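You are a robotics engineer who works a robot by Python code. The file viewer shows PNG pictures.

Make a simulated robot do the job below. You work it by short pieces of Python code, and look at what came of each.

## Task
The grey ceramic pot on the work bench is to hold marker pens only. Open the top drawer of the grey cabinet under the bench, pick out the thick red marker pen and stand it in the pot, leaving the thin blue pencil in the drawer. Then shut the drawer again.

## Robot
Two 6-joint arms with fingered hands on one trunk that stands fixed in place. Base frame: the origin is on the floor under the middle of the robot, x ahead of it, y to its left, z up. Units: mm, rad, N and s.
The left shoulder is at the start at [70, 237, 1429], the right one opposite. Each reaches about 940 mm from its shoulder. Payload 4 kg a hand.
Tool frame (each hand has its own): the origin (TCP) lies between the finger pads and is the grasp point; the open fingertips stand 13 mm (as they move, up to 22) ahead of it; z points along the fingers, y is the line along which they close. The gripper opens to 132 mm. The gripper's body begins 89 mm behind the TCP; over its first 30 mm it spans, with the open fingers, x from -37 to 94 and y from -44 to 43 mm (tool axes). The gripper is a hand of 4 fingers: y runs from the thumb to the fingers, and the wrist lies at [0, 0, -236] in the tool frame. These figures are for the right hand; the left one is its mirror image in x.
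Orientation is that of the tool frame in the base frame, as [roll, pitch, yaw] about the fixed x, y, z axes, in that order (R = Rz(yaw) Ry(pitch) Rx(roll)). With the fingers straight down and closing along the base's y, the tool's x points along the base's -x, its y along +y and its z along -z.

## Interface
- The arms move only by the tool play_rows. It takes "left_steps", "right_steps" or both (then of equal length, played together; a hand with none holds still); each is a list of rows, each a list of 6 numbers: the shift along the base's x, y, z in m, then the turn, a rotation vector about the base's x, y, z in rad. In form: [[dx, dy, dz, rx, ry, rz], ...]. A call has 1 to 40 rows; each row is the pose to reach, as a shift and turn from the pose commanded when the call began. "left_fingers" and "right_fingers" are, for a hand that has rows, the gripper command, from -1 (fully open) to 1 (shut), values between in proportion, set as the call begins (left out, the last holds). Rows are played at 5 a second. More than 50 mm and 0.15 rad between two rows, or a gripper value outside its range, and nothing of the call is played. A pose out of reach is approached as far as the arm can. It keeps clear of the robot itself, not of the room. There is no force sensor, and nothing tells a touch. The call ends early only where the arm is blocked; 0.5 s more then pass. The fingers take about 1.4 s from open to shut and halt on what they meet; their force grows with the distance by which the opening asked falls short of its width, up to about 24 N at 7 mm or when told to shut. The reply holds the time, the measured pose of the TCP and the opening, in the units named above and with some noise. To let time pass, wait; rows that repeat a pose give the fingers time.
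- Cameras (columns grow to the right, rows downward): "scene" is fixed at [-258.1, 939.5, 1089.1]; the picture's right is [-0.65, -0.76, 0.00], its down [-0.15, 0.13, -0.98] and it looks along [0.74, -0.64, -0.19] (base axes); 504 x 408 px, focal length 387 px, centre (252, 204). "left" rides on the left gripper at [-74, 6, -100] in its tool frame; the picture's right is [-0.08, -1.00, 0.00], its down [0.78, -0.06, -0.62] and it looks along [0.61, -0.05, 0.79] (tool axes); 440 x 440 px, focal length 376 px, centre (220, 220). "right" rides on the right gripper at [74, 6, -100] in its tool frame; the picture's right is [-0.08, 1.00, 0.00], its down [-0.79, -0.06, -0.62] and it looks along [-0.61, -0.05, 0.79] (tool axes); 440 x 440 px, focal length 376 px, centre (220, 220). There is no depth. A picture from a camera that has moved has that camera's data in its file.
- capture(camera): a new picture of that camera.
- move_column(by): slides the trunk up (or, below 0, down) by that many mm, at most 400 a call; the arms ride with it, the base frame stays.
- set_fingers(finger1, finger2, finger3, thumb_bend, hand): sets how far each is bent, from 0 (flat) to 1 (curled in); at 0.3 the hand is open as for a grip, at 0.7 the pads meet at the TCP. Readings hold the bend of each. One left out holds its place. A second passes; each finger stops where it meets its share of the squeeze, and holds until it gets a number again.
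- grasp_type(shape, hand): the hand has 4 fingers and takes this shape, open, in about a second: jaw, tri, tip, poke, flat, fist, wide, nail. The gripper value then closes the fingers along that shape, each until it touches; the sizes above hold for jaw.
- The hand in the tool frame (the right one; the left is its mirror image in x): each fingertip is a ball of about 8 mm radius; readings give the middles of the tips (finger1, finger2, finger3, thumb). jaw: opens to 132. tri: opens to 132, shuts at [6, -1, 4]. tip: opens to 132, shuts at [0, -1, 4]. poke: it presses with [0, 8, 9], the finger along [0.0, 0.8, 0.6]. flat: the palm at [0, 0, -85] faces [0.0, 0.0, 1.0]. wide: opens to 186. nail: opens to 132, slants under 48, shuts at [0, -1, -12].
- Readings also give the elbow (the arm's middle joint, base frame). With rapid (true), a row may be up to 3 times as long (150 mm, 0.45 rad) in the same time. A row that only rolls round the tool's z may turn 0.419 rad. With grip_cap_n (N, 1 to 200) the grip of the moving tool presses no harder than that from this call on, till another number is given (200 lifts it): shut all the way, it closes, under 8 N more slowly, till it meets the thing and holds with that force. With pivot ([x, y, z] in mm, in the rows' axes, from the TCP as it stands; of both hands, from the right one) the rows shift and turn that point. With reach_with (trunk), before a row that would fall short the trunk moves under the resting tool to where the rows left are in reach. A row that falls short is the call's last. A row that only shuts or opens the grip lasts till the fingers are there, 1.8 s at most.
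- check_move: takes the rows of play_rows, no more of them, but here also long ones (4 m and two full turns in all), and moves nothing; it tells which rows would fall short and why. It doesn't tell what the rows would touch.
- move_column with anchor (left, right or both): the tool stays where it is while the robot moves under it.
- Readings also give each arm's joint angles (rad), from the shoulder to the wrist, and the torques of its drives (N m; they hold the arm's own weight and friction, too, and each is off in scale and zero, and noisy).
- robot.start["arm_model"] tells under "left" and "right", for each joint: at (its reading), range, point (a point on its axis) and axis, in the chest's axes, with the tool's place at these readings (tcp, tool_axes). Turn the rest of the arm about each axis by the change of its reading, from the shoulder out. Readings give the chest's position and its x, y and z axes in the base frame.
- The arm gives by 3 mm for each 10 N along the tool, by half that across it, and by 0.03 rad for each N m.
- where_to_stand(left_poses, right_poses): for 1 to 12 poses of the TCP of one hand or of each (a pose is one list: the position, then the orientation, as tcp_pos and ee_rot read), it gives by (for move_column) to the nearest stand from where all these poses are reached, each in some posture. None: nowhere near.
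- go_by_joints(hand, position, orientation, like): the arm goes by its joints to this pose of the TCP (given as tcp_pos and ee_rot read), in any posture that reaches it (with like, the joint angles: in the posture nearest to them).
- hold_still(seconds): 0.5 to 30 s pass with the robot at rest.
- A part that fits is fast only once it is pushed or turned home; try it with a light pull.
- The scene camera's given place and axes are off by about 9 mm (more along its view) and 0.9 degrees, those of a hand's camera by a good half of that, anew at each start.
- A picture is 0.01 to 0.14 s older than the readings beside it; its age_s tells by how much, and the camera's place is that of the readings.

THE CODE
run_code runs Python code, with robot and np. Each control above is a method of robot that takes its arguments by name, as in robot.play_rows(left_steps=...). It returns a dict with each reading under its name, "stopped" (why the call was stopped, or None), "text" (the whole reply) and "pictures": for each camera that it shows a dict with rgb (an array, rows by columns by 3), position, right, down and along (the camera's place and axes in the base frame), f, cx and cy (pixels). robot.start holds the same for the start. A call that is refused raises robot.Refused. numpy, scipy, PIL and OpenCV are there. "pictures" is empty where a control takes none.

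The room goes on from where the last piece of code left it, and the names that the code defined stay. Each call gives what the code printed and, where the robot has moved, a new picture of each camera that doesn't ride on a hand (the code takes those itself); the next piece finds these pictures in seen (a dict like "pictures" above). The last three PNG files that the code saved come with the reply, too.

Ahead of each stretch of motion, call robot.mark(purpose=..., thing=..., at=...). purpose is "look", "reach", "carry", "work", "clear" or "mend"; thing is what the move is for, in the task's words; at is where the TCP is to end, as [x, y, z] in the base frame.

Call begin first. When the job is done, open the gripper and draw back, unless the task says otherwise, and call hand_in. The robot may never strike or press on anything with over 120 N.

Request:
begin()

```text
The code runs in /workdir/runs/start0.
time: 0.0
left_tcp_pos: [385.7, 399.5, 1254.9]
left_ee_rot: [3.141, 0.002, -3.14]
left_finger_gap: 131.7
left_shape: jaw
left_bend: [0.3, 0.3, 0.3, 0.3]
left_fingertips: [[-23.4, 74.5, 5.0], [0.0, 73.8, 4.8], [23.2, 73.8, 4.3], [-0.3, -76.1, 4.1]]
left_joint angles: [0.037, 1.881, 0.0, 2.243, -1.304, 1.408, -0.927]
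left_joint torques: [10.66, 16.55, 0.56, -2.45, 0.02, 0.19, 0.02]
left_elbow: [96.9, 577.7, 1539.0]
right_tcp_pos: [698.7, -236.0, 1111.4]
right_ee_rot: [3.141, 0.0, 3.141]
right_finger_gap: 131.9
right_shape: jaw
right_bend: [0.3, 0.3, 0.3, 0.3]
right_fingertips: [[22.7, 73.8, 4.6], [-0.1, 74.1, 4.8], [-23.2, 73.7, 5.1], [-0.2, -75.1, 4.6]]
right_joint angles: [0.92, 0.0, 0.0, 1.072, 0.0, -1.993, -1.571]
right_joint torques: [23.58, -0.4, 1.72, 10.67, 0.18, 0.02, -0.09]
right_elbow: [374.5, -238.0, 1241.2]
trunk travel left (down, up): [-911.0, 29.0]
chest position: [-0.3, -0.5, 1428.8]
chest axes: [[1.0, 0.0001, -0.0003], [-0.0001, 1.0, -0.0001], [0.0003, 0.0001, 1.0]]
at 0 s; pictures: scene
```

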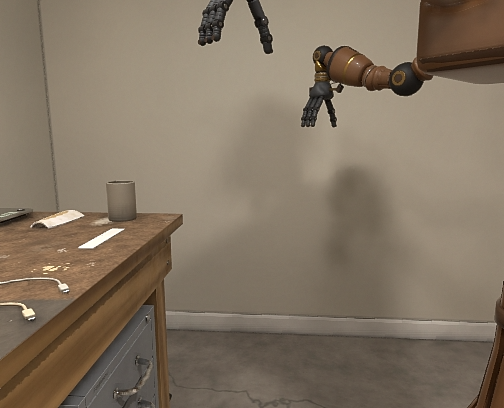

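```python
from PIL import Image
import json
def save(p,name,s=2):
    im=Image.fromarray(p['rgb']); im=im.resize((im.width*s,im.height*s),Image.LANCZOS); im.save(name)
print({k:(v if k not in('pictures',) else None) for k,v in robot.start.items()})
P={}
for c in ['scene','left','right']:
    r=robot.capture(camera=c); p=r['pictures'][c]; P[c+'0']=p
    print(c,{k:v for k,v in p.items() if k!='rgb'})
    save(p,c+'0.png')
```

```text
{'stopped': None, 'text': 'time: 0.0\nleft_tcp_pos: [385.7, 399.5, 1254.9]\nleft_ee_rot: [3.141, 0.002, -3.14]\nleft_finger_gap: 131.7\nleft_shape: jaw\nleft_bend: [0.3, 0.3, 0.3, 0.3]\nleft_fingertips: [[-23.4, 74.5, 5.0], [0.0, 73.8, 4.8], [23.2, 73.8, 4.3], [-0.3, -76.1, 4.1]]\nleft_joint angles: [0.037, 1.881, 0.0, 2.243, -1.304, 1.408, -0.927]\nleft_joint torques: [10.66, 16.55, 0.56, -2.45, 0.02, 0.19, 0.02]\nleft_elbow: [96.9, 577.7, 1539.0]\nright_tcp_pos: [698.7, -236.0, 1111.4]\nright_ee_rot: [3.141, 0.0, 3.141]\nright_finger_gap: 131.9\nright_shape: jaw\nright_bend: [0.3, 0.3, 0.3, 0.3]\nright_fingertips: [[22.7, 73.8, 4.6], [-0.1, 74.1, 4.8], [-23.2, 73.7, 5.1], [-0.2, -75.1, 4.6]]\nright_joint angles: [0.92, 0.0, 0.0, 1.072, 0.0, -1.993, -1.571]\nright_joint torques: [23.58, -0.4, 1.72, 10.67, 0.18, 0.02, -0.09]\nright_elbow: [374.5, -238.0, 1241.2]\ntrunk travel left (down, up): [-911.0, 29.0]\nchest position: [-0.3, -0.5, 1428.8]\nchest axes: [[1.0, 0.0001, -0.0003], [-0.0001, 1.0, -0.0001], [0.0003, 0.0001, 1.0]]', 'time': 0.0, 'left_tcp_pos': [385.7, 399.5, 1254.9], 'left_ee_rot': [3.141, 0.002, -3.14], 'left_finger_gap': 131.7, 'left_shape': 'jaw', 'left_bend': [0.3, 0.3, 0.3, 0.3], 'left_fingertips': [[-23.4, 74.5, 5.0], [0.0, 73.8, 4.8], [23.2, 73.8, 4.3], [-0.3, -76.1, 4.1]], 'left_joint angles': [0.037, 1.881, 0.0, 2.243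, -1.304, 1.408, -0.927], 'left_joint torques': [10.66, 16.55, 0.56, -2.45, 0.02, 0.19, 0.02], 'left_elbow': [96.9, 577.7, 1539.0], 'right_tcp_pos': [698.7, -236.0, 1111.4], 'right_ee_rot': [3.141, 0.0, 3.141], 'right_finger_gap': 131.9, 'right_shape': 'jaw', 'right_bend': [0.3, 0.3, 0.3, 0.3], 'right_fingertips': [[22.7, 73.8, 4.6], [-0.1, 74.1, 4.8], [-23.2, 73.7, 5.1], [-0.2, -75.1, 4.6]], 'right_joint angles': [0.92, 0.0, 0.0, 1.072, 0.0, -1.993, -1.571], 'right_joint torques': [23.58, -0.4, 1.72, 10.67, 0.18, 0.02, -0.09], 'right_elbow': [374.5, -238.0, 1241.2], 'trunk travel left (down, up)': [-911.0, 29.0], 'chest position': [-0.3, -0.5, 1428.8], 'chest axes': [[1.0, 0.0001, -0.0003], [-0.0001, 1.0, -0.0001], [0.0003, 0.0001, 1.0]], 'pictures': None, 'arm_model': {'left': {'at': [0.03648, 1.88094, 0.0, 2.24327, -1.30324, 1.40831, -0.92607], 'range': [[-1.15192, 2.96706], [-0.40143, 2.56563], [0.0, 0.0], [0.03491, 2.51327], [-2.86234, 2.86234], [-2.00713, 2.00713], [-3.00197, 3.00197]], 'point': [[69.5, 163.6, 0.3], [69.5, 236.6, 0.3], [68.3, 339.0, 33.1], [96.8, 577.9, 110.8], [202.2, 536.3, 101.3], [385.4, 398.5, 63.9], [385.4, 398.5, 8.9]], 'axis': [[0.0, -1.0, -0.0001], [0.9993, 0.0, 0.0367], [0.0, 0.0, 0.0], [0.035, 0.3052, -0.9516], [-0.7887, 0.5932, 0.1613], [0.6012, 0.7991, 0.0005], [-0.0007, -0.0001, 1.0]], 'slides': [False, False, False, False, False, False, False], 'tcp': [385.6, 398.6, -172.5], 'tool_axes': [[-1.0, 0.0003, -0.0007], [0.0003, 1.0, 0.0001], [0.0007, 0.0001, -1.0]]}, 'right': {'at': [0.92014, 0.0, 0.0, 1.07233, -0.00017, -1.99247, -1.5708], 'range': [[-1.15192, 2.96706], [-0.40143, 2.56563], [0.0, 0.0], [0.03491, 2.51327], [-2.86234, 2.86234], [-2.00713, 2.00713], [-3.00197, 3.00197]], 'point': [[69.5, -163.9, 0.3], [69.5, -236.9, 0.3], [155.1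, -236.8, -64.8], [373.7, -236.8, -191.8], [486.3, -236.8, -175.6], [698.2, -236.8, -80.4], [698.2, -236.8, -135.4]], 'axis': [[0.0, -1.0, -0.0001], [-0.6054, 0.0001, -0.7959], [0.0, 0.0, 0.0], [0.0, -1.0, -0.0001], [0.9122, 0.0, 0.4097], [0.0, -1.0, 0.0], [0.0004, 0.0, -1.0]], 'slides': [False, False, False, False, False, False, False], 'tcp': [698.2, -236.8, -316.8], 'tool_axes': [[-1.0, 0.0, -0.0004], [0.0, 1.0, 0.0], [0.0004, 0.0, -1.0]]}}}
scene {'position': array([-258.1,  939.5, 1089.1]), 'right': array([-0.6535, -0.7569,  0.    ]), 'down': array([-0.1468,  0.1267, -0.981 ]), 'along': array([ 0.7425, -0.6411, -0.1939]), 'f': 386.9, 'cx': 252.0, 'cy': 204.0, 'age_s': 0.111}
left {'position': array([ 459.4,  404.6, 1357.7]), 'right': array([ 0.0768, -0.997 ,  0.0016]), 'down': array([-0.7855, -0.0595,  0.6159]), 'along': array([-0.614 , -0.0486, -0.7878]), 'f': 376.0, 'cx': 220.0, 'cy': 220.0, 'age_s': 0.098}
right {'position': array([ 624.1, -230.7, 1211.4]), 'right': array([7.650e-02, 9.971e-01, 4.000e-04]), 'down': array([ 0.7854, -0.0605,  0.6159]), 'along': array([ 0.6142, -0.0468, -0.7878]), 'f': 376.0, 'cx': 220.0, 'cy': 220.0, 'age_s': 0.085}
at 0 s; pictures: scene0.png, left0.png, right0.png
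```

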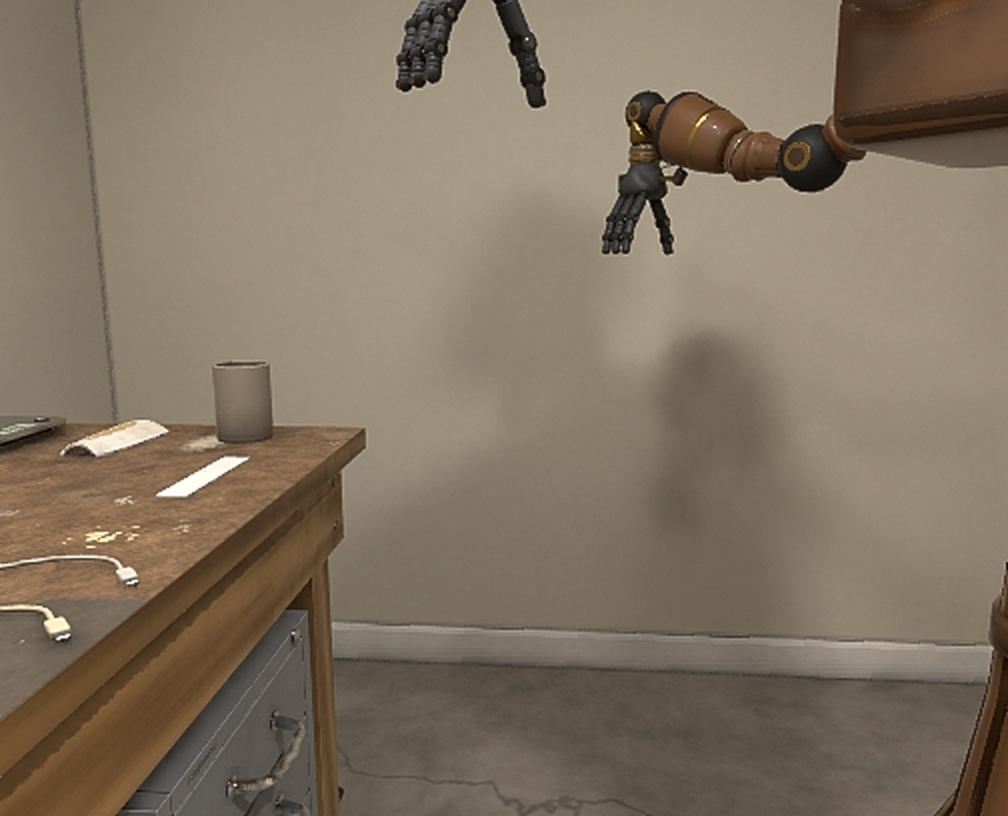

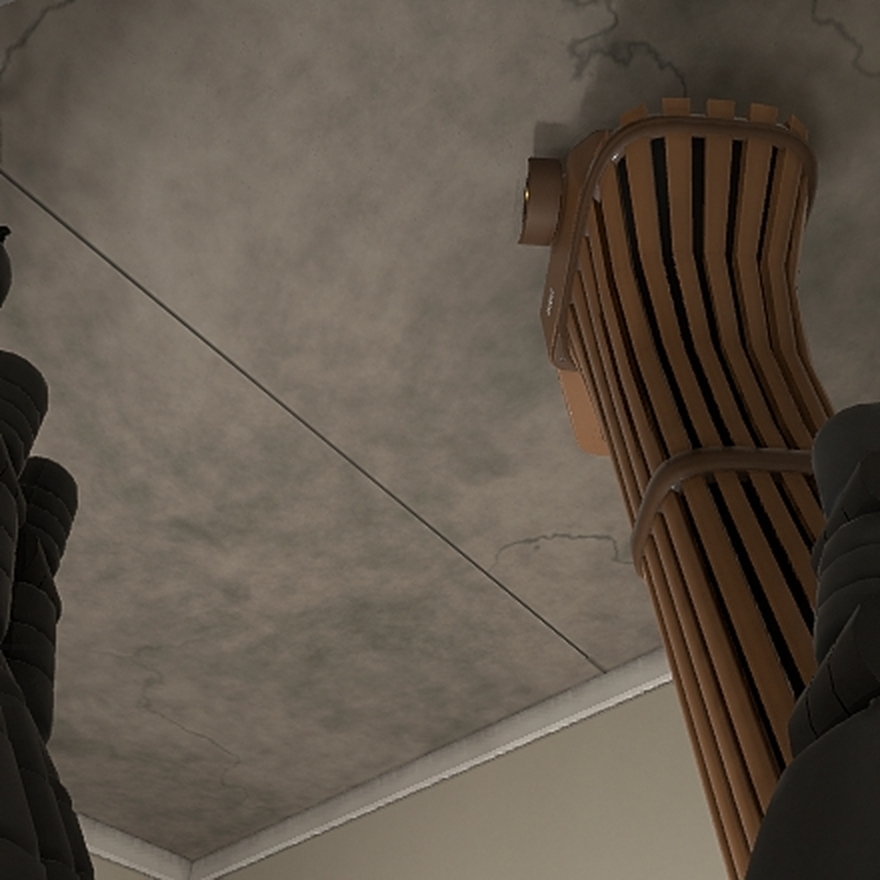

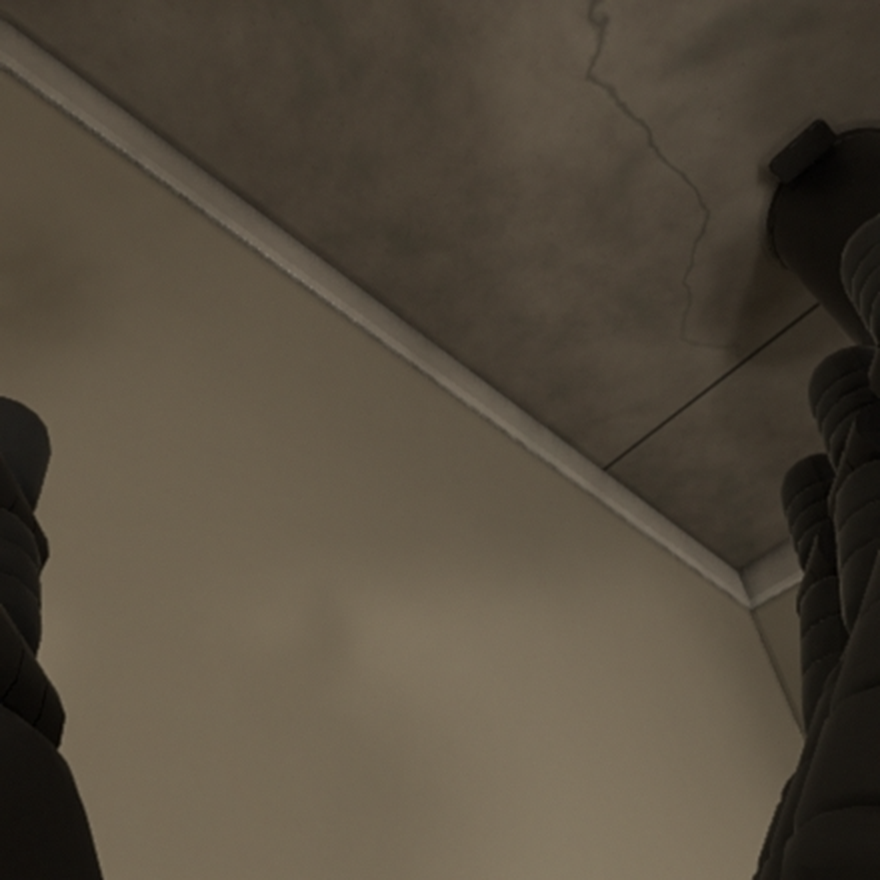

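```python
def crop(p,box,name,s=6):
    im=Image.fromarray(p['rgb'] if isinstance(p,dict) else p).crop(box); im=im.resize((im.width*s,im.height*s),Image.BICUBIC); im.save(name)
acc=np.mean([robot.capture(camera='scene')['pictures']['scene']['rgb'].astype(float) for i in range(5)],0).astype(np.uint8)
crop(acc,(40,280,190,408),'c1.png',7)
crop(acc,(0,165,200,300),'c2.png',5)
def ray(p,u,v):
    d=p['along']+(u-p['cx'])/p['f']*p['right']+(v-p['cy'])/p['f']*p['down']; return d/np.linalg.norm(d)
def onz(p,u,v,z):
    d=ray(p,u,v); return p['position']+d*(z-p['position'][2])/d[2]
def proj(p,X):
    d=np.array(X,float)-p['position']; return np.array([p['cx']+p['f']*d@p['right']/(d@p['along']),p['cy']+p['f']*d@p['down']/(d@p['along'])])
S=P['scene0']
for z in (750,800,850,900):
    print(z,[onz(S,*uv,z).round() for uv in [(182,214),(0,358),(122,219)]])
print(onz(S,167,329,0),onz(S,490,341,0))
```

```text
750 [array([1067.,  165.,  750.]), array([386., 883., 750.]), array([1140.,  381.,  750.])]
800 [array([872., 279., 800.]), array([291., 891., 800.]), array([934., 464., 800.])]
850 [array([676., 393., 850.]), array([196., 900., 850.]), array([728., 546., 850.])]
900 [array([481., 508., 900.]), array([101., 908., 900.]), array([522., 628., 900.])]
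[1529.85949678   14.48456566    0.        ] [  322.4393782  -1197.05371383     0.        ]
at 0 s; pictures: c1.png, c2.png
```

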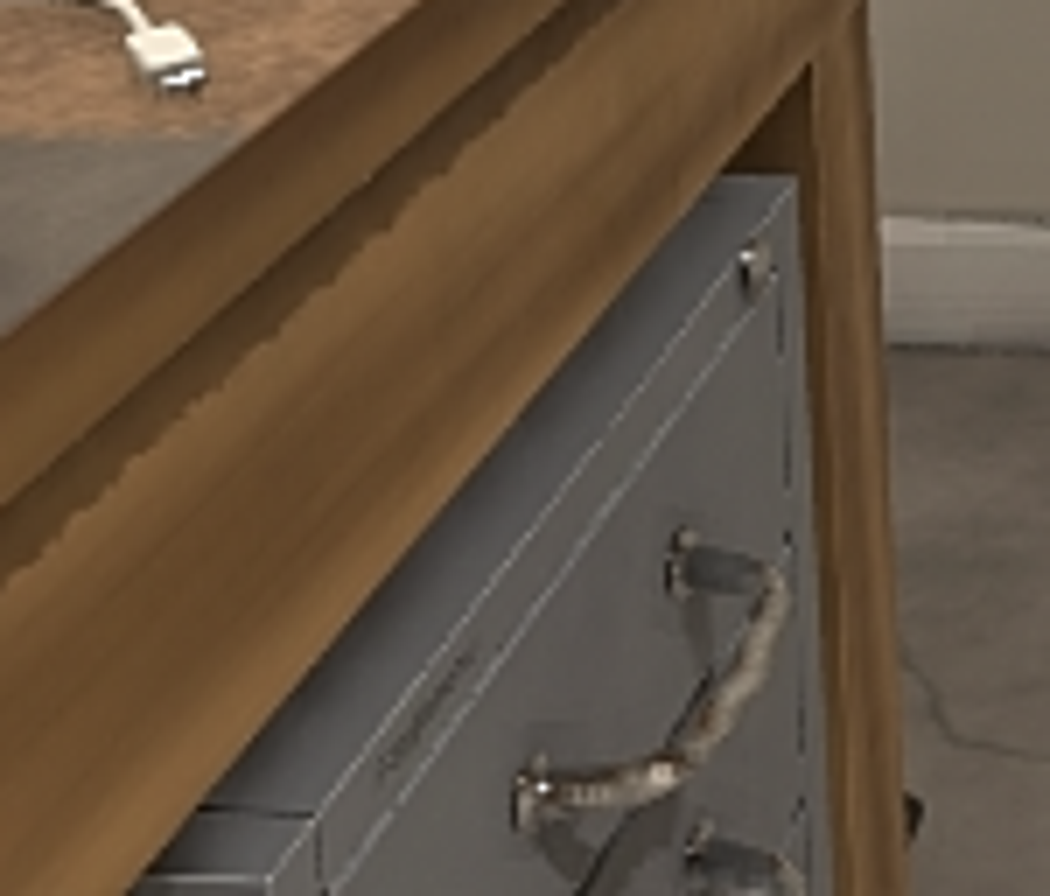

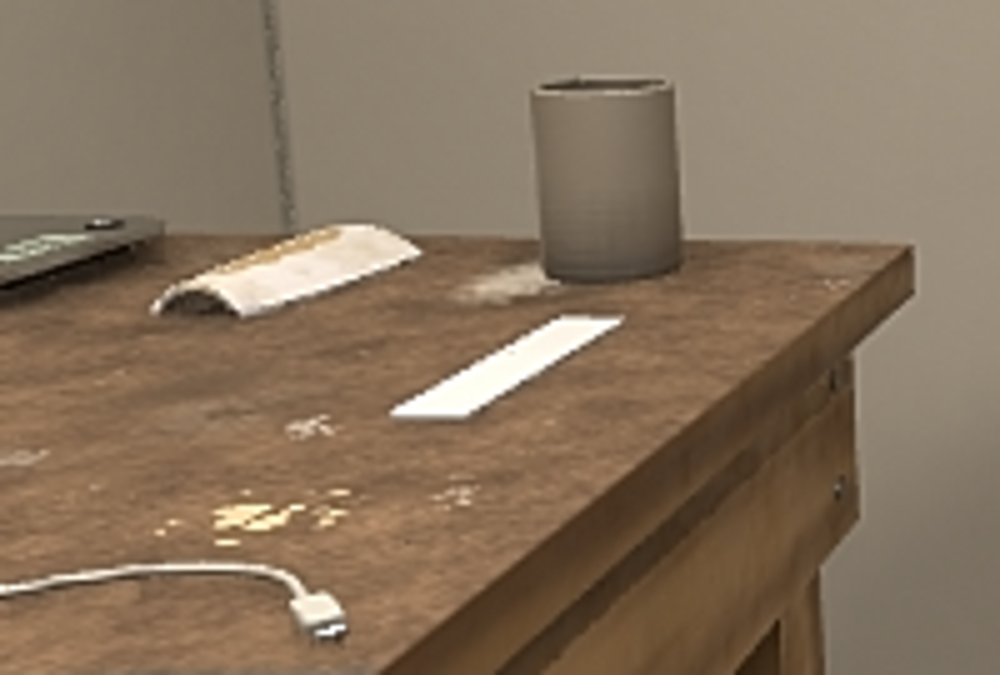

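```python
from scipy.spatial.transform import Rotation as Rot, Slerp
from scipy.optimize import least_squares
AM=robot.start['arm_model']
def fk(q,hand='left',cz=1428.8,full=False):
    m=AM[hand]; R=np.eye(3); t=np.zeros(3); pts=[]
    for i in range(7):
        p=np.array(m['point'][i]); a=np.array(m['axis'][i]); pts.append(R@p+t+[0,0,cz])
        if np.linalg.norm(a)<.5: continue
        Ri=Rot.from_rotvec(a/np.linalg.norm(a)*(q[i]-m['at'][i])).as_matrix()
        t=R@(p-Ri@p)+t; R=R@Ri
    pos=R@np.array(m['tcp'])+t+[0,0,cz]; RR=R@np.array(m['tool_axes']).T
    return (pos,RR,pts) if full else (pos,RR)
IDX=[0,1,3,4,5,6]
def ik(pos,R,q0,hand='left',cz=1428.8):
    rg=np.array(AM[hand]['range'])[IDX]
    def f(x):
        q=np.zeros(7); q[IDX]=x; p,RR=fk(q,hand,cz)
        return np.r_[(p-pos)/300,Rot.from_matrix(RR@R.T).as_rotvec()]
    x0=np.clip(np.array(q0)[IDX],rg[:,0]+1e-4,rg[:,1]-1e-4)
    s=least_squares(f,x0,bounds=(rg[:,0],rg[:,1])); q=np.zeros(7); q[IDX]=s.x
    return q,np.linalg.norm(s.fun)
def ikall(pos,R,hand='left',cz=1428.8,n=25):
    rng=np.random.default_rng(0); rg=np.array(AM[hand]['range']); out=[]
    for i in range(n):
        q,e=ik(pos,R,rng.uniform(rg[:,0],rg[:,1]),hand,cz)
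        if e<1e-3 and not any(np.abs(q-o).max()<.02 for o in out): out.append(q)
    return out
A=np.radians(43.5)
def setA(a):
    global A,N,T,Z
    A=a; N=np.array([np.cos(A),np.sin(A),0]); T=np.array([-np.sin(A),np.cos(A),0]); Z=np.array([0,0,1.])
setA(A)
def B(n,t,z): return n*N+t*T+z*Z
def toB(X): X=np.array(X,float); return np.array([X@N,X@T,X[2]])
def frame(z,y):
    z=np.array(z,float); z/=np.linalg.norm(z); y=np.array(y,float); y=y-z*(y@z); y/=np.linalg.norm(y); return np.c_[np.cross(y,z),y,z]
np.set_printoptions(precision=2,suppress=True,linewidth=160)
print(fk(robot.start['left_joint angles']))
for cz in (1000,1150,1300):
  for tilt in (0,25):
    zt=N*np.cos(np.radians(tilt))-Z*np.sin(np.radians(tilt))
    for sy in (1,-1):
      for n in (770,500):
        sols=ikall(B(n,177,570),frame(zt,sy*Z),cz=cz,n=12)
        print(cz,tilt,sy,n,[(q,toB(fk(q,cz=cz,full=True)[2][3]).round()) for q in sols])
```

```text
(array([ 385.92,  398.78, 1256.5 ]), array([[-1.,  0.,  0.],
       [ 0.,  1.,  0.],
       [-0.,  0., -1.]]))
1000 0 1 770 [(array([-0.48,  0.73,  0.  ,  1.57, -1.3 , -0.87,  2.22]), array([308., 363., 749.])), (array([-0.48,  0.73,  0.  ,  1.57,  1.85,  0.87, -0.92]), array([308., 363., 749.]))]
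1000 0 1 500 [(array([-0.98,  0.3 ,  0.  ,  1.98, -1.79, -1.02,  2.27]), array([ 91., 383., 783.]))]
1000 0 -1 770 [(array([-0.48,  0.73,  0.  ,  1.57,  1.85,  0.87,  2.22]), array([308., 363., 749.])), (array([-0.48,  0.73,  0.  ,  1.57, -1.3 , -0.87, -0.92]), array([308., 363., 749.]))]
1000 0 -1 500 [(array([-0.98,  0.3 ,  0.  ,  1.98,  1.36,  1.02,  2.27]), array([ 92., 384., 783.])), (array([-0.98,  0.3 ,  0.  ,  1.98, -1.79, -1.02, -0.87]), array([ 91., 383., 783.]))]
1000 25 1 770 [(array([-0.66,  1.13,  0.  ,  1.82, -0.44, -0.9 ,  1.93]), array([385., 407., 859.])), (array([-0.66,  1.13,  0.  ,  1.82,  2.7 ,  0.9 , -1.21]), array([385., 407., 859.]))]
1000 25 1 500 [(array([-1.14,  0.62,  0.  ,  2.3 , -1.03, -1.07,  1.88]), array([173., 447., 848.]))]
1000 25 -1 770 [(array([-0.66,  1.13,  0.  ,  1.82, -0.44, -0.9 , -1.21]), array([385., 407., 859.]))]
1000 25 -1 500 [(array([-1.13,  0.62,  0.  ,  2.3 , -1.02, -1.07, -1.26]), array([173., 447., 848.]))]
1150 0 1 770 [(array([-0.12,  0.44,  0.  ,  0.84, -2.03, -0.83,  2.79]), array([312., 240., 824.])), (array([-0.12,  0.44,  0.  ,  0.84,  1.11,  0.83, -0.35]), array([312., 240., 824.]))]
1150 0 1 500 [(array([-0.67,  0.16,  0.  ,  1.35, -2.11, -1.06,  2.65]), array([112., 298., 853.])), (array([-0.67,  0.16,  0.  ,  1.35,  1.03,  1.06, -0.49]), array([112., 298., 853.]))]
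1150 0 -1 770 [(array([-0.12,  0.44,  0.  ,  0.84,  1.12,  0.83,  2.79]), array([312., 240., 824.])), (array([-0.12,  0.44,  0.  ,  0.84, -2.03, -0.83, -0.35]), array([312., 240., 824.]))]
1150 0 -1 500 [(array([-0.67,  0.16,  0.  ,  1.35,  1.03,  1.06,  2.65]), array([112., 298., 853.])), (array([-0.67,  0.16,  0.  ,  1.35, -2.11, -1.06, -0.49]), array([112., 298., 853.]))]
1150 25 1 770 [(array([-0.32,  0.62,  0.  ,  1.31, -0.91, -0.53,  1.88]), array([310., 318., 863.])), (array([-0.32,  0.62,  0.  ,  1.31,  2.23,  0.53, -1.26]), array([310., 318., 863.]))]
1150 25 1 500 [(array([-0.85,  0.28,  0.  ,  1.78, -1.38, -0.74,  2.07]), array([109., 360., 900.])), (array([-0.85,  0.28,  0.  ,  1.78,  1.76,  0.74, -1.07]), array([109., 360., 900.]))]
1150 25 -1 770 [(array([-0.32,  0.62,  0.  ,  1.32,  2.23,  0.53,  1.88]), array([310., 318., 863.])), (array([-0.32,  0.62,  0.  ,  1.32, -0.91, -0.53, -1.26]), array([310., 318., 863.]))]
1150 25 -1 500 [(array([-0.85,  0.28,  0.  ,  1.78,  1.76,  0.74,  2.07]), array([109., 360., 900.])), (array([-0.85,  0.28,  0.  ,  1.78, -1.38, -0.74, -1.08]), array([109., 360., 900.]))]
1300 0 1 770 []
1300 0 1 500 []
1300 0 -1 770 []
1300 0 -1 500 []
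1300 25 1 770 []
1300 25 1 500 [(array([-0.49,  0.16,  0.  ,  1.05, -1.96, -0.71,  2.65]), array([151., 262., 974.])), (array([-0.49,  0.16,  0.  ,  1.05,  1.18,  0.71, -0.49]), array([151., 262., 974.]))]
1300 25 -1 770 []
1300 25 -1 500 [(array([-0.49,  0.16,  0.  ,  1.05,  1.18,  0.71,  2.65]), array([151., 262., 974.])), (array([-0.49,  0.16,  0.  ,  1.05, -1.96, -0.71, -0.49]), array([151., 262., 974.]))]
at 0 s; pictures: none, as the robot has not moved
```

```python
def rpy(R): return Rot.from_matrix(R).as_euler('xyz').tolist()
def Rof(e): return Rot.from_euler('xyz',e).as_matrix()
def tiltz(d): return N*np.cos(np.radians(d))-Z*np.sin(np.radians(d))
q0=np.array(robot.start['left_joint angles'])
Rpre=frame(tiltz(12),-Z)
ppre=B(520,170,910)
q1,e=ik(ppre,Rpre,[-0.85,0.28,0,1.78,-1.38,-0.74,-1.08]); print(q1,e)
def showpath(qa,qb,cz=1428.8,n=11):
    for s in np.linspace(0,1,n):
        p,R,pts=fk(qa+(qb-qa)*s,cz=cz,full=True)
        print(round(s,2),'tcp',toB(p).round(),'z',toB(R[:,2]),'y',toB(R[:,1]),'wrist',toB(pts[5]).round(),'elb',toB(pts[3]).round(),'cam',toB(p+R@[-74,6,-100]).round())
showpath(q0,q1)
print(robot.where_to_stand(left_poses=[list(B(n,177,570))+rpy(Rpre) for n in (500,770)]+[list(B(650,177,540))+rpy(frame(-Z,T))]))
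```

```text
[-0.86  0.29  0.    1.82 -1.61 -0.86 -0.94] 8.088938227829541e-10
0.0 tcp [ 554.   24. 1257.] z [ 0. -0. -1.] y [0.69 0.72 0.  ] wrist [ 554.   24. 1493.] elb [ 468.  353. 1540.] cam [ 612.  -23. 1357.]
0.1 tcp [ 554.  -36. 1213.] z [-0.08 -0.28 -0.96] y [ 0.64  0.72 -0.27] wrist [ 574.   30. 1440.] elb [ 482.  357. 1481.] cam [ 623.  -51. 1316.]
0.2 tcp [ 557.  -86. 1182.] z [-0.12 -0.53 -0.84] y [ 0.53  0.68 -0.5 ] wrist [ 586.   38. 1381.] elb [ 482.  363. 1422.] cam [ 635.  -67. 1277.]
0.3 tcp [ 567. -122. 1157.] z [-0.09 -0.73 -0.68] y [ 0.39  0.6  -0.7 ] wrist [ 588.   50. 1318.] elb [ 469.  369. 1363.] cam [ 646.  -70. 1238.]
0.4 tcp [ 583. -138. 1133.] z [ 0.02 -0.86 -0.51] y [ 0.23  0.5  -0.83] wrist [ 579.   65. 1253.] elb [ 442.  374. 1310.] cam [ 655.  -57. 1194.]
0.5 tcp [ 603. -134. 1104.] z [ 0.19 -0.91 -0.36] y [ 0.09  0.38 -0.92] wrist [ 557.   82. 1189.] elb [ 404.  380. 1263.] cam [ 657.  -29. 1146.]
0.6 tcp [ 621. -107. 1069.] z [ 0.41 -0.88 -0.25] y [-0.04  0.26 -0.97] wrist [ 524.  101. 1128.] elb [ 355.  383. 1224.] cam [ 647.   13. 1094.]
0.7 tcp [ 628.  -58. 1027.] z [ 0.63 -0.76 -0.19] y [-0.12  0.15 -0.98] wrist [ 479.  120. 1073.] elb [ 299.  385. 1196.] cam [ 621.   66. 1040.]
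0.8 tcp [616.   9. 982.] z [ 0.81 -0.55 -0.18] y [-0.18  0.06 -0.98] wrist [ 424.  139. 1025.] elb [ 237.  382. 1180.] cam [575. 126. 991.]
0.9 tcp [581.  87. 941.] z [ 0.94 -0.29 -0.19] y [-0.2   0.01 -0.98] wrist [360. 156. 987.] elb [ 173.  375. 1174.] cam [508. 187. 951.]
1.0 tcp [520. 170. 910.] z [ 0.98 -0.   -0.21] y [-0.21  0.   -0.98] wrist [289. 170. 959.] elb [ 109.  362. 1180.] cam [421. 244. 925.]
{'stopped': None, 'text': 'by: -400.0', 'by': -400.0, 'pictures': {}}
at 0 s; pictures: scene
```

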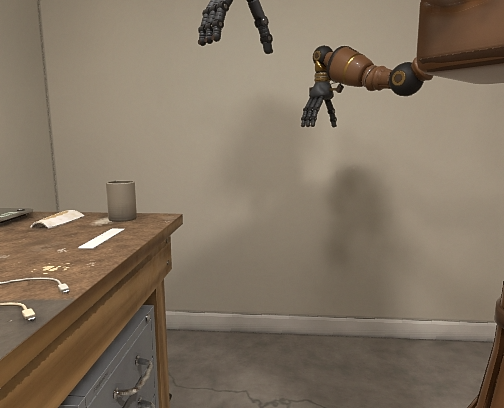

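```python
def simpath(poses,q,cz,show=True,every=1):
    out=[]
    for i,(p,R) in enumerate(poses):
        qn,e=ik(p,R,q,cz=cz); dq=np.abs(qn-q).max(); q=qn; out.append(q)
        if show and (i%every==0 or i==len(poses)-1 or e>1e-3):
            pts=fk(q,cz=cz,full=True)[2]
            print(i,toB(p).round(),q[IDX],'dq %.2f e %.3f'%(dq,e),'elb',toB(pts[3]).round(),'wr',toB(pts[5]).round())
    return out
def line(p0,R0,p1,R1,n):
    sl=Slerp([0,1],Rot.from_matrix([R0,R1]))
    return [(p0+(p1-p0)*s,sl(s).as_matrix()) for s in np.linspace(0,1,n+1)[1:]]
p0,R0=fk(q0)
for sy in (1,-1):
    print(sy)
    simpath(line(p0,R0,B(520,170,960),frame(tiltz(12),sy*Z),20),q0,1428.8)
```

```text
1
0 [ 553.   31. 1242.] [ 0.08  1.72  2.3  -1.47  1.56 -0.88] dq 0.17 e 0.000 elb [ 477.  363. 1484.] wr [ 537.   25. 1477.]
1 [ 551.   38. 1227.] [ 0.11  1.57  2.36 -1.63  1.7  -0.86] dq 0.15 e 0.010 elb [ 483.  362. 1432.] wr [ 520.   23. 1461.]
2 [ 549.   46. 1212.] [ 0.05  1.57  2.41 -1.73  1.69 -0.85] dq 0.10 e 0.023 elb [ 483.  362. 1431.] wr [ 503.   20. 1443.]
3 [ 548.   53. 1197.] [-0.02  1.57  2.46 -1.84  1.69 -0.83] dq 0.11 e 0.032 elb [ 483.  362. 1428.] wr [ 486.   19. 1424.]
4 [ 546.   60. 1182.] [-0.1   1.57  2.51 -1.97  1.69 -0.8 ] dq 0.12 e 0.039 elb [ 483.  362. 1426.] wr [ 468.   20. 1403.]
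5 [ 544.   68. 1168.] [-0.18  1.57  2.51 -2.07  1.67 -0.82] dq 0.11 e 0.057 elb [ 482.  363. 1423.] wr [ 466.   22. 1382.]
6 [ 542.   75. 1153.] [-0.28  1.57  2.51 -2.2   1.65 -0.83] dq 0.12 e 0.086 elb [ 482.  363. 1420.] wr [ 462.   26. 1359.]
7 [ 541.   82. 1138.] [-0.35  1.47  2.51 -2.37  1.69 -0.89] dq 0.17 e 0.112 elb [ 472.  370. 1385.] wr [ 455.   32. 1333.]
8 [ 539.   89. 1123.] [-0.36  1.18  2.51 -2.66  1.84 -1.13] dq 0.29 e 0.130 elb [ 428.  377. 1291.] wr [ 442.   35. 1303.]
9 [ 537.   97. 1108.] [-0.47  1.12  2.51 -2.86  1.8  -1.19] dq 0.20 e 0.135 elb [ 404.  387. 1275.] wr [ 427.   45. 1274.]
10 [ 535.  104. 1093.] [-1.04  2.26  2.51 -2.7   1.44 -0.03] dq 1.16 e 0.123 elb [ 558.  177. 1518.] wr [ 401.   52. 1240.]
11 [ 534.  111. 1079.] [-1.15  2.24  2.51 -2.84  1.55 -0.  ] dq 0.13 e 0.098 elb [ 563.  178. 1491.] wr [ 385.   69. 1220.]
12 [ 532.  119. 1064.] [-1.15  2.2   2.51 -2.86  1.58 -0.07] dq 0.07 e 0.108 elb [ 562.  193. 1486.] wr [ 384.   74. 1218.]
13 [ 530.  126. 1049.] [-1.15  2.19  2.51 -2.86  1.61 -0.11] dq 0.04 e 0.167 elb [ 561.  196. 1485.] wr [ 384.   74. 1218.]
14 [ 529.  133. 1034.] [-1.15  2.18  2.51 -2.86  1.63 -0.14] dq 0.04 e 0.242 elb [ 561.  198. 1484.] wr [ 384.   75. 1218.]
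15 [ 527.  141. 1019.] [-1.15  2.18  2.51 -2.86  1.65 -0.18] dq 0.03 e 0.322 elb [ 561.  200. 1484.] wr [ 384.   75. 1217.]
16 [ 525.  148. 1004.] [-1.15  2.17  2.51 -2.86  1.67 -0.21] dq 0.03 e 0.404 elb [ 560.  201. 1483.] wr [ 385.   76. 1217.]
17 [523. 155. 990.] [-1.15  2.17  2.5  -2.86  1.67 -0.25] dq 0.04 e 0.487 elb [ 560.  203. 1483.] wr [ 389.   76. 1214.]
18 [522. 163. 975.] [-1.15  2.16  2.48 -2.86  1.68 -0.28] dq 0.04 e 0.571 elb [ 560.  205. 1482.] wr [ 393.   76. 1211.]
19 [520. 170. 960.] [-1.15  2.16  2.47 -2.86  1.68 -0.32] dq 0.03 e 0.656 elb [ 560.  206. 1482.] wr [ 397.   77. 1209.]
-1
0 [ 553.   31. 1242.] [ 0.16  1.57  2.27 -1.49  1.65 -0.77] dq 0.31 e 0.054 elb [ 482.  362. 1434.] wr [ 548.   29. 1479.]
1 [ 551.   38. 1227.] [ 0.12  1.57  2.3  -1.56  1.58 -0.65] dq 0.12 e 0.126 elb [ 483.  362. 1433.] wr [ 540.   26. 1465.]
2 [ 549.   46. 1212.] [ 0.06  1.57  2.34 -1.64  1.52 -0.51] dq 0.14 e 0.193 elb [ 483.  362. 1431.] wr [ 528.   23. 1448.]
3 [ 548.   53. 1197.] [-0.    1.57  2.39 -1.75  1.45 -0.34] dq 0.17 e 0.255 elb [ 483.  362. 1429.] wr [ 510.   20. 1428.]
4 [ 546.   60. 1182.] [-0.09  1.57  2.46 -1.92  1.4  -0.14] dq 0.20 e 0.307 elb [ 483.  362. 1426.] wr [ 486.   20. 1404.]
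5 [ 544.   68. 1168.] [-0.21  1.57  2.51 -2.12  1.34  0.06] dq 0.21 e 0.348 elb [ 482.  363. 1422.] wr [ 465.   23. 1375.]
6 [ 542.   75. 1153.] [-0.36  1.57  2.51 -2.33  1.26  0.25] dq 0.21 e 0.379 elb [ 481.  364. 1418.] wr [ 457.   31. 1339.]
7 [ 541.   82. 1138.] [-0.58  1.57  2.51 -2.67  1.17  0.52] dq 0.34 e 0.396 elb [ 479.  366. 1412.] wr [ 439.   48. 1289.]
8 [ 539.   89. 1123.] [-0.68  1.53  2.51 -2.86  1.17  0.69] dq 0.19 e 0.393 elb [ 471.  373. 1399.] wr [ 425.   61. 1264.]
9 [ 537.   97. 1108.] [-0.67  1.5   2.51 -2.86  1.21  0.76] dq 0.07 e 0.403 elb [ 465.  377. 1389.] wr [ 425.   61. 1264.]
10 [ 535.  104. 1093.] [-0.67  1.49  2.51 -2.86  1.24  0.86] dq 0.10 e 0.430 elb [ 464.  378. 1387.] wr [ 425.   61. 1263.]
11 [ 534.  111. 1079.] [-0.68  1.51  2.51 -2.86  1.27  0.99] dq 0.13 e 0.468 elb [ 468.  375. 1393.] wr [ 425.   61. 1263.]
12 [ 532.  119. 1064.] [-0.7   1.57  2.51 -2.86  1.31  1.17] dq 0.18 e 0.512 elb [ 478.  367. 1410.] wr [ 425.   61. 1263.]
13 [ 530.  126. 1049.] [-1.15  2.5   2.51 -2.86  1.52  2.37] dq 1.19 e 0.506 elb [ 560.   89. 1518.] wr [ 384.   45. 1227.]
14 [ 529.  133. 1034.] [-1.15  2.45  2.51 -2.86  1.56  2.45] dq 0.08 e 0.523 elb [ 563.  106. 1513.] wr [ 384.   49. 1226.]
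15 [ 527.  141. 1019.] [-1.15  2.4   2.51 -2.86  1.6   2.53] dq 0.08 e 0.545 elb [ 564.  123. 1508.] wr [ 385.   54. 1224.]
16 [ 525.  148. 1004.] [-1.15  2.35  2.51 -2.86  1.63  2.6 ] dq 0.08 e 0.570 elb [ 565.  142. 1503.] wr [ 385.   59. 1223.]
17 [523. 155. 990.] [-1.15  2.29  2.51 -2.86  1.66  2.68] dq 0.08 e 0.598 elb [ 565.  161. 1497.] wr [ 385.   65. 1221.]
18 [522. 163. 975.] [-1.15  2.23  2.5  -2.86  1.68  2.75] dq 0.07 e 0.627 elb [ 563.  183. 1490.] wr [ 390.   70. 1216.]
19 [520. 170. 960.] [-1.15  2.16  2.47 -2.86  1.68  2.82] dq 0.07 e 0.655 elb [ 560.  206. 1482.] wr [ 397.   77. 1209.]
at 0 s; pictures: none, as the robot has not moved
```

```python
robot.mark(purpose='reach',thing='handle of the top drawer',at=ppre.round().tolist())
r=robot.go_by_joints(hand='left',position=ppre.tolist(),orientation=rpy(Rpre),like=q1.tolist())
print(r['text'])
def cap(name,cam='left',s=2,n=1):
    ps=[robot.capture(camera=cam)['pictures'][cam] for i in range(n)]
    p=dict(ps[-1])
    if n>1:
        p['rgb']=np.mean([x['rgb'].astype(float) for x in ps],0).round().astype(np.uint8)
        for k in ('position','right','down','along'): p[k]=np.mean([x[k] for x in ps],0)
    P[name]=p; save(p,name+'.png',s); return p
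p=cap('L1',n=3); print({k:v for k,v in p.items() if k!='rgb'})
```

```text
time: 4.8
left_tcp_pos: [259.8, 481.2, 908.3]
left_ee_rot: [-1.784, 0.004, -0.812]
left_finger_gap: 131.8
left_shape: jaw
left_bend: [0.3, 0.3, 0.3, 0.3]
left_fingertips: [[-23.4, 74.5, 5.0], [0.0, 73.8, 4.8], [23.2, 73.8, 4.3], [-0.3, -76.1, 4.1]]
left_joint angles: [-0.859, 0.286, 0.0, 1.827, -1.606, -0.86, -0.948]
left_joint torques: [-4.1, 4.87, 0.13, 6.45, -0.54, -0.55, -0.06]
left_elbow: [-170.2, 335.9, 1180.7]
right_tcp_pos: [698.5, -235.9, 1111.3]
right_ee_rot: [3.141, 0.0, 3.141]
right_finger_gap: 131.9
right_shape: jaw
right_bend: [0.3, 0.3, 0.3, 0.3]
right_fingertips: [[22.7, 73.8, 4.6], [-0.1, 74.1, 4.8], [-23.2, 73.7, 5.1], [-0.2, -75.1, 4.6]]
right_joint angles: [0.922, 0.0, 0.0, 1.072, 0.0, -1.993, -1.571]
right_joint torques: [24.02, 0.32, 2.41, 10.01, 0.17, -0.01, -0.07]
right_elbow: [374.4, -235.6, 1236.8]
trunk travel left (down, up): [-911.0, 29.0]
chest position: [-0.6, -0.6, 1428.5]
chest axes: [[1.0, 0.0, -0.0001], [0.0, 1.0, 0.0], [0.0001, 0.0, 1.0]]
{'position': array([136.6, 464.5, 925.8]), 'right': array([0.1 , 0.2 , 0.97]), 'down': array([ 0.11, -0.98,  0.19]), 'along': array([ 0.99,  0.09, -0.12]), 'f': 376.0, 'cx': 220.0, 'cy': 220.0, 'age_s': 0.082}
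at 5 s; pictures: scene, L1.png
```

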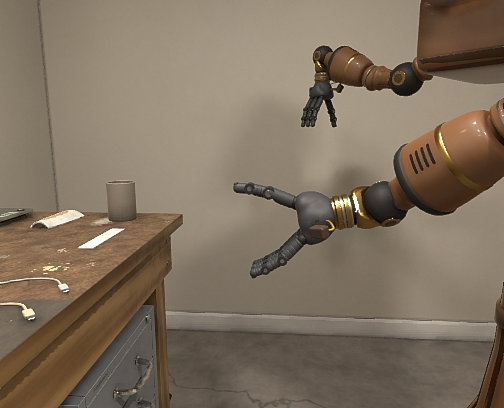

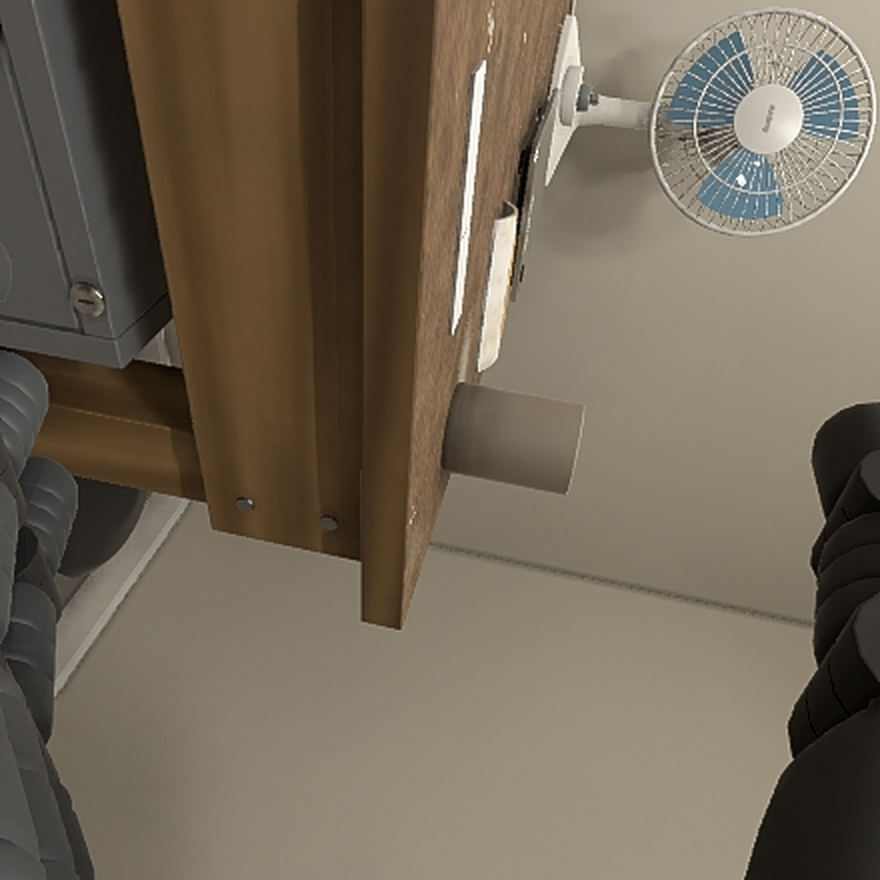

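```python
def tri(obs):
    M=np.zeros((3,3)); b=np.zeros(3)
    for p,u,v in obs:
        d=ray(p,u,v); Q=np.eye(3)-np.outer(d,d); M+=Q; b+=Q@p['position']
    X=np.linalg.solve(M,b); return X,[ (proj(p,X)-[u,v]).round(1).tolist() for p,u,v in obs]
L1=P['L1']
for nm,a,b in [('corner',(182.4,214.2),(200.5,314.5)),('corner low',(182.6,223.5),(181,310.5)),('pot top',(120.6,182.4),(288,224.7)),('pot bot',(122.4,219),(225.5,212.5)),('lock',(147.9,317.4),(44,149.5)),('cab corner',(153.6,305.4),(60,183.5)),('screw1',(166.6,240.8),(164.5,261.5)),('screw2',(167.8,262.5),(122.5,252.5))]:
    X,e=tri([(S,*a),(L1,*b)]); print(nm,X.round(),toB(X).round(),e)
s1=seen['scene']
pos=np.array(r['left_tcp_pos']);R=Rof(r['left_ee_rot'])
print([proj(S,pos+R@np.array(t)) for t in r['left_fingertips']])
crop(s1,(220,170,350,290),'c1.png',7)
```

```text
corner [704. 374. 849.] [ 768. -214.  849.] [[0.4, -2.3], [-3.9, -2.2]]
corner low [710. 372. 818.] [ 771. -219.  818.] [[0.2, -1.9], [-3.3, -1.6]]
pot top [740. 536. 953.] [ 906. -121.  953.] [[0.8, -2.5], [-3.8, -2.3]]
pot bot [747. 536. 851.] [ 911. -126.  851.] [[0.2, -2.1], [-3.1, -1.5]]
lock [587. 553. 624.] [807.  -3. 624.] [[-0.0, -0.1], [-0.2, 0.0]]
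cab corner [627. 517. 632.] [811. -57. 632.] [[-0.2, -0.6], [-1.2, -0.1]]
screw1 [686. 439. 784.] [ 800. -154.  784.] [[-0.0, -1.8], [-3.2, -1.2]]
screw2 [687. 439. 718.] [ 801. -154.  718.] [[-0.2, -1.3], [-2.5, -0.6]]
[array([261.29, 270.23]), array([262.27, 265.42]), array([263.41, 261.25]), array([245.62, 187.87])]
at 5 s; pictures: c1.png
```

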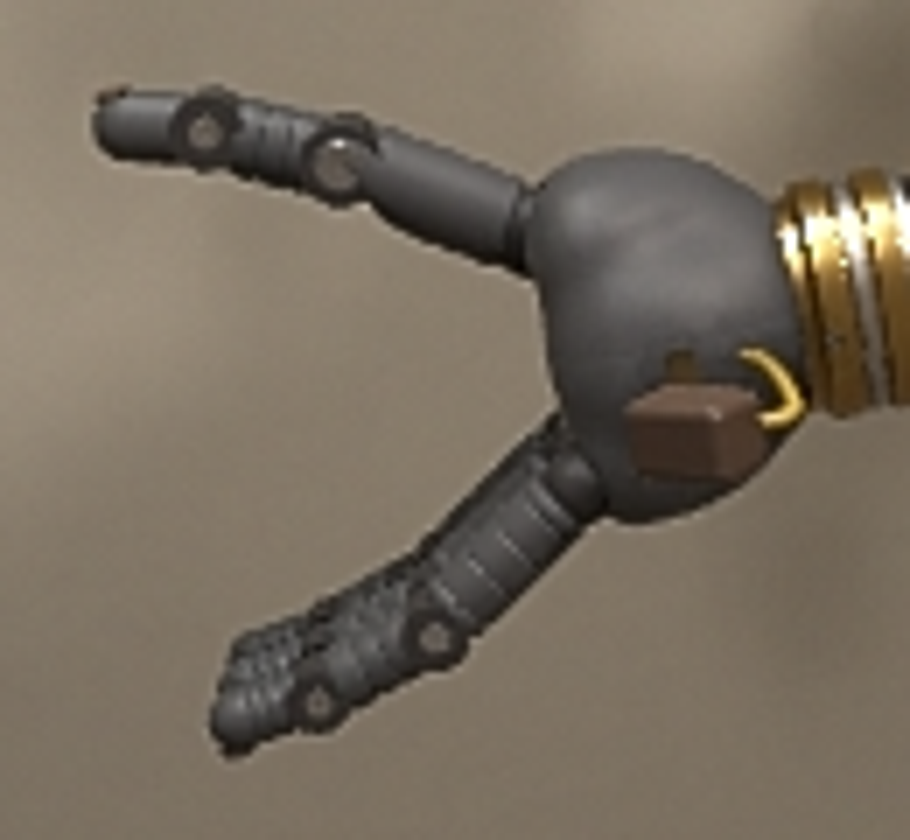

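```python
def onplane(p,u,v,nrm,d0):
    d=ray(p,u,v); return p['position']+d*(d0-nrm@p['position'])/(nrm@d)
for uv in [(136.5,361.5),(115,394.5),(139.5,402)]: print(toB(onplane(S,*uv,N,807)))
P['S1']=s1; R1=r
robot.mark(purpose='reach',thing='handle of the top drawer',at=[260,481,558])
r=robot.move_column(by=-350)
print(r['text'])
p=cap('L2',n=3); R2=r
```

```text
[807.    78.72 555.69]
[807.   191.19 554.64]
[807.    76.48 447.19]
time: 9.5
left_tcp_pos: [260.1, 480.7, 560.6]
left_ee_rot: [-1.784, 0.002, -0.812]
left_finger_gap: 131.8
left_shape: jaw
left_bend: [0.3, 0.3, 0.3, 0.3]
left_fingertips: [[-23.4, 74.5, 5.0], [0.0, 73.8, 4.8], [23.2, 73.8, 4.3], [-0.3, -76.1, 4.1]]
left_joint angles: [-0.855, 0.284, 0.0, 1.826, -1.607, -0.86, -0.946]
left_joint torques: [-4.1, 5.09, 0.36, 5.98, -0.67, -0.37, 0.0]
left_elbow: [-168.8, 336.9, 833.0]
right_tcp_pos: [699.1, -237.7, 763.3]
right_ee_rot: [3.141, 0.0, 3.141]
right_finger_gap: 131.9
right_shape: jaw
right_bend: [0.3, 0.3, 0.3, 0.3]
right_fingertips: [[22.7, 73.8, 4.6], [-0.1, 74.1, 4.8], [-23.2, 73.7, 5.1], [-0.2, -75.1, 4.6]]
right_joint angles: [0.92, 0.002, 0.0, 1.072, 0.0, -1.99, -1.571]
right_joint torques: [23.19, 0.37, 1.62, 8.72, 0.2, 0.01, 0.03]
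right_elbow: [373.1, -236.3, 889.6]
trunk travel left (down, up): [-561.0, 379.0]
chest position: [-0.2, -0.3, 1080.1]
chest axes: [[1.0, 0.0, -0.0002], [0.0, 1.0, 0.0001], [0.0002, -0.0001, 1.0]]
at 9 s; pictures: scene, L2.png
```

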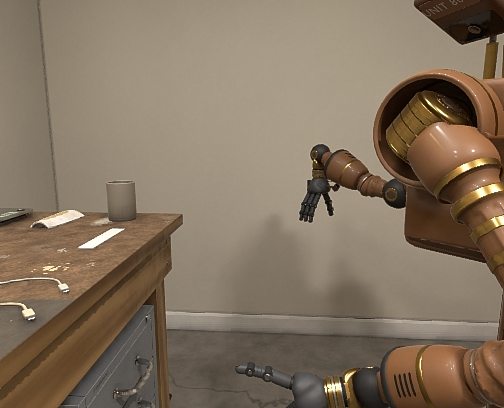

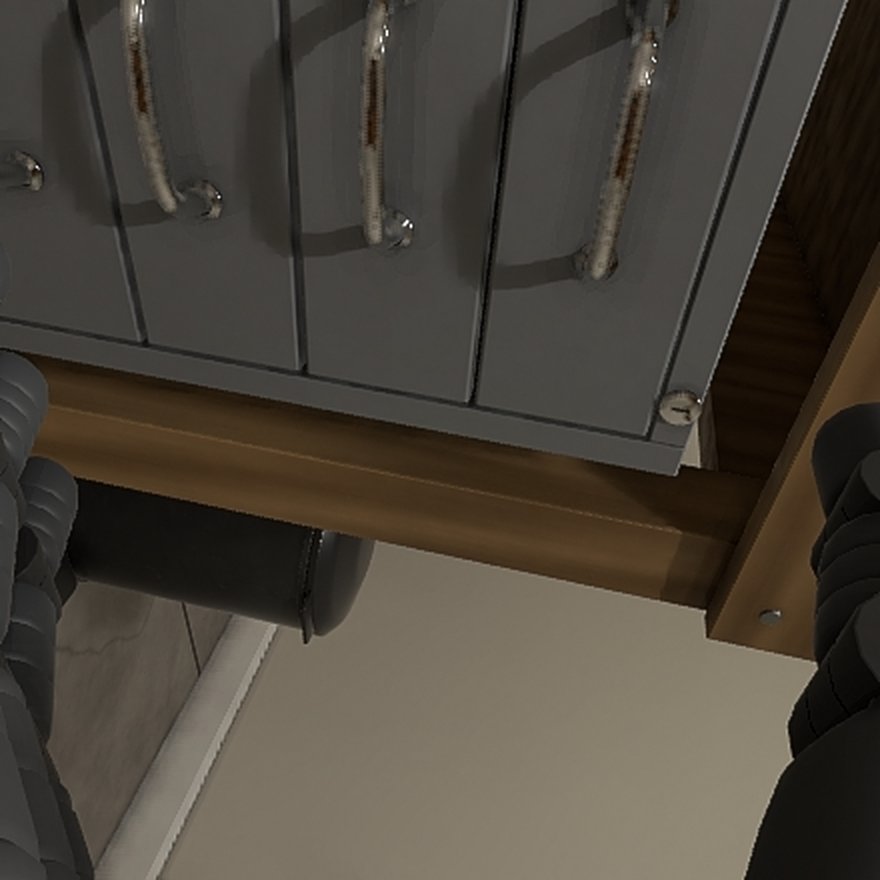

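```python
P['S2']=seen['scene']
from PIL import ImageDraw
def gcrop(p,box,name,s=6,gain=1.0,step=10,marks=()):
    a=p['rgb'] if isinstance(p,dict) else p
    a=(255*(np.clip(a/255.*gain,0,1))).astype(np.uint8)
    im=Image.fromarray(a).crop(box); im=im.resize((im.width*s,im.height*s),Image.BICUBIC); d=ImageDraw.Draw(im)
    for x in range((box[0]+step-1)//step*step,box[2],step):
        d.line([((x-box[0])*s,0),((x-box[0])*s,8)],fill=(255,255,0)); d.text(((x-box[0])*s+2,8),str(x),fill=(255,255,0))
    for y in range((box[1]+step-1)//step*step,box[3],step):
        d.line([(0,(y-box[1])*s),(8,(y-box[1])*s)],fill=(255,255,0)); d.text((10,(y-box[1])*s-4),str(y),fill=(255,255,0))
    for m in marks:
        x,y=(m[0]-box[0])*s,(m[1]-box[1])*s; d.ellipse([x-3,y-3,x+3,y+3],outline=(0,255,0))
    im.save(name)
gcrop(P['L2'],(220,0,440,330),'c1.png',4,1.6,20)
gcrop(P['S2'],(220,170,350,408),'c2.png',5,1.3)
gcrop(P['L1'],(0,120,200,330),'c3.png',5,1.4,20)
```

```text
at 9 s; pictures: c1.png, c2.png, c3.png
```

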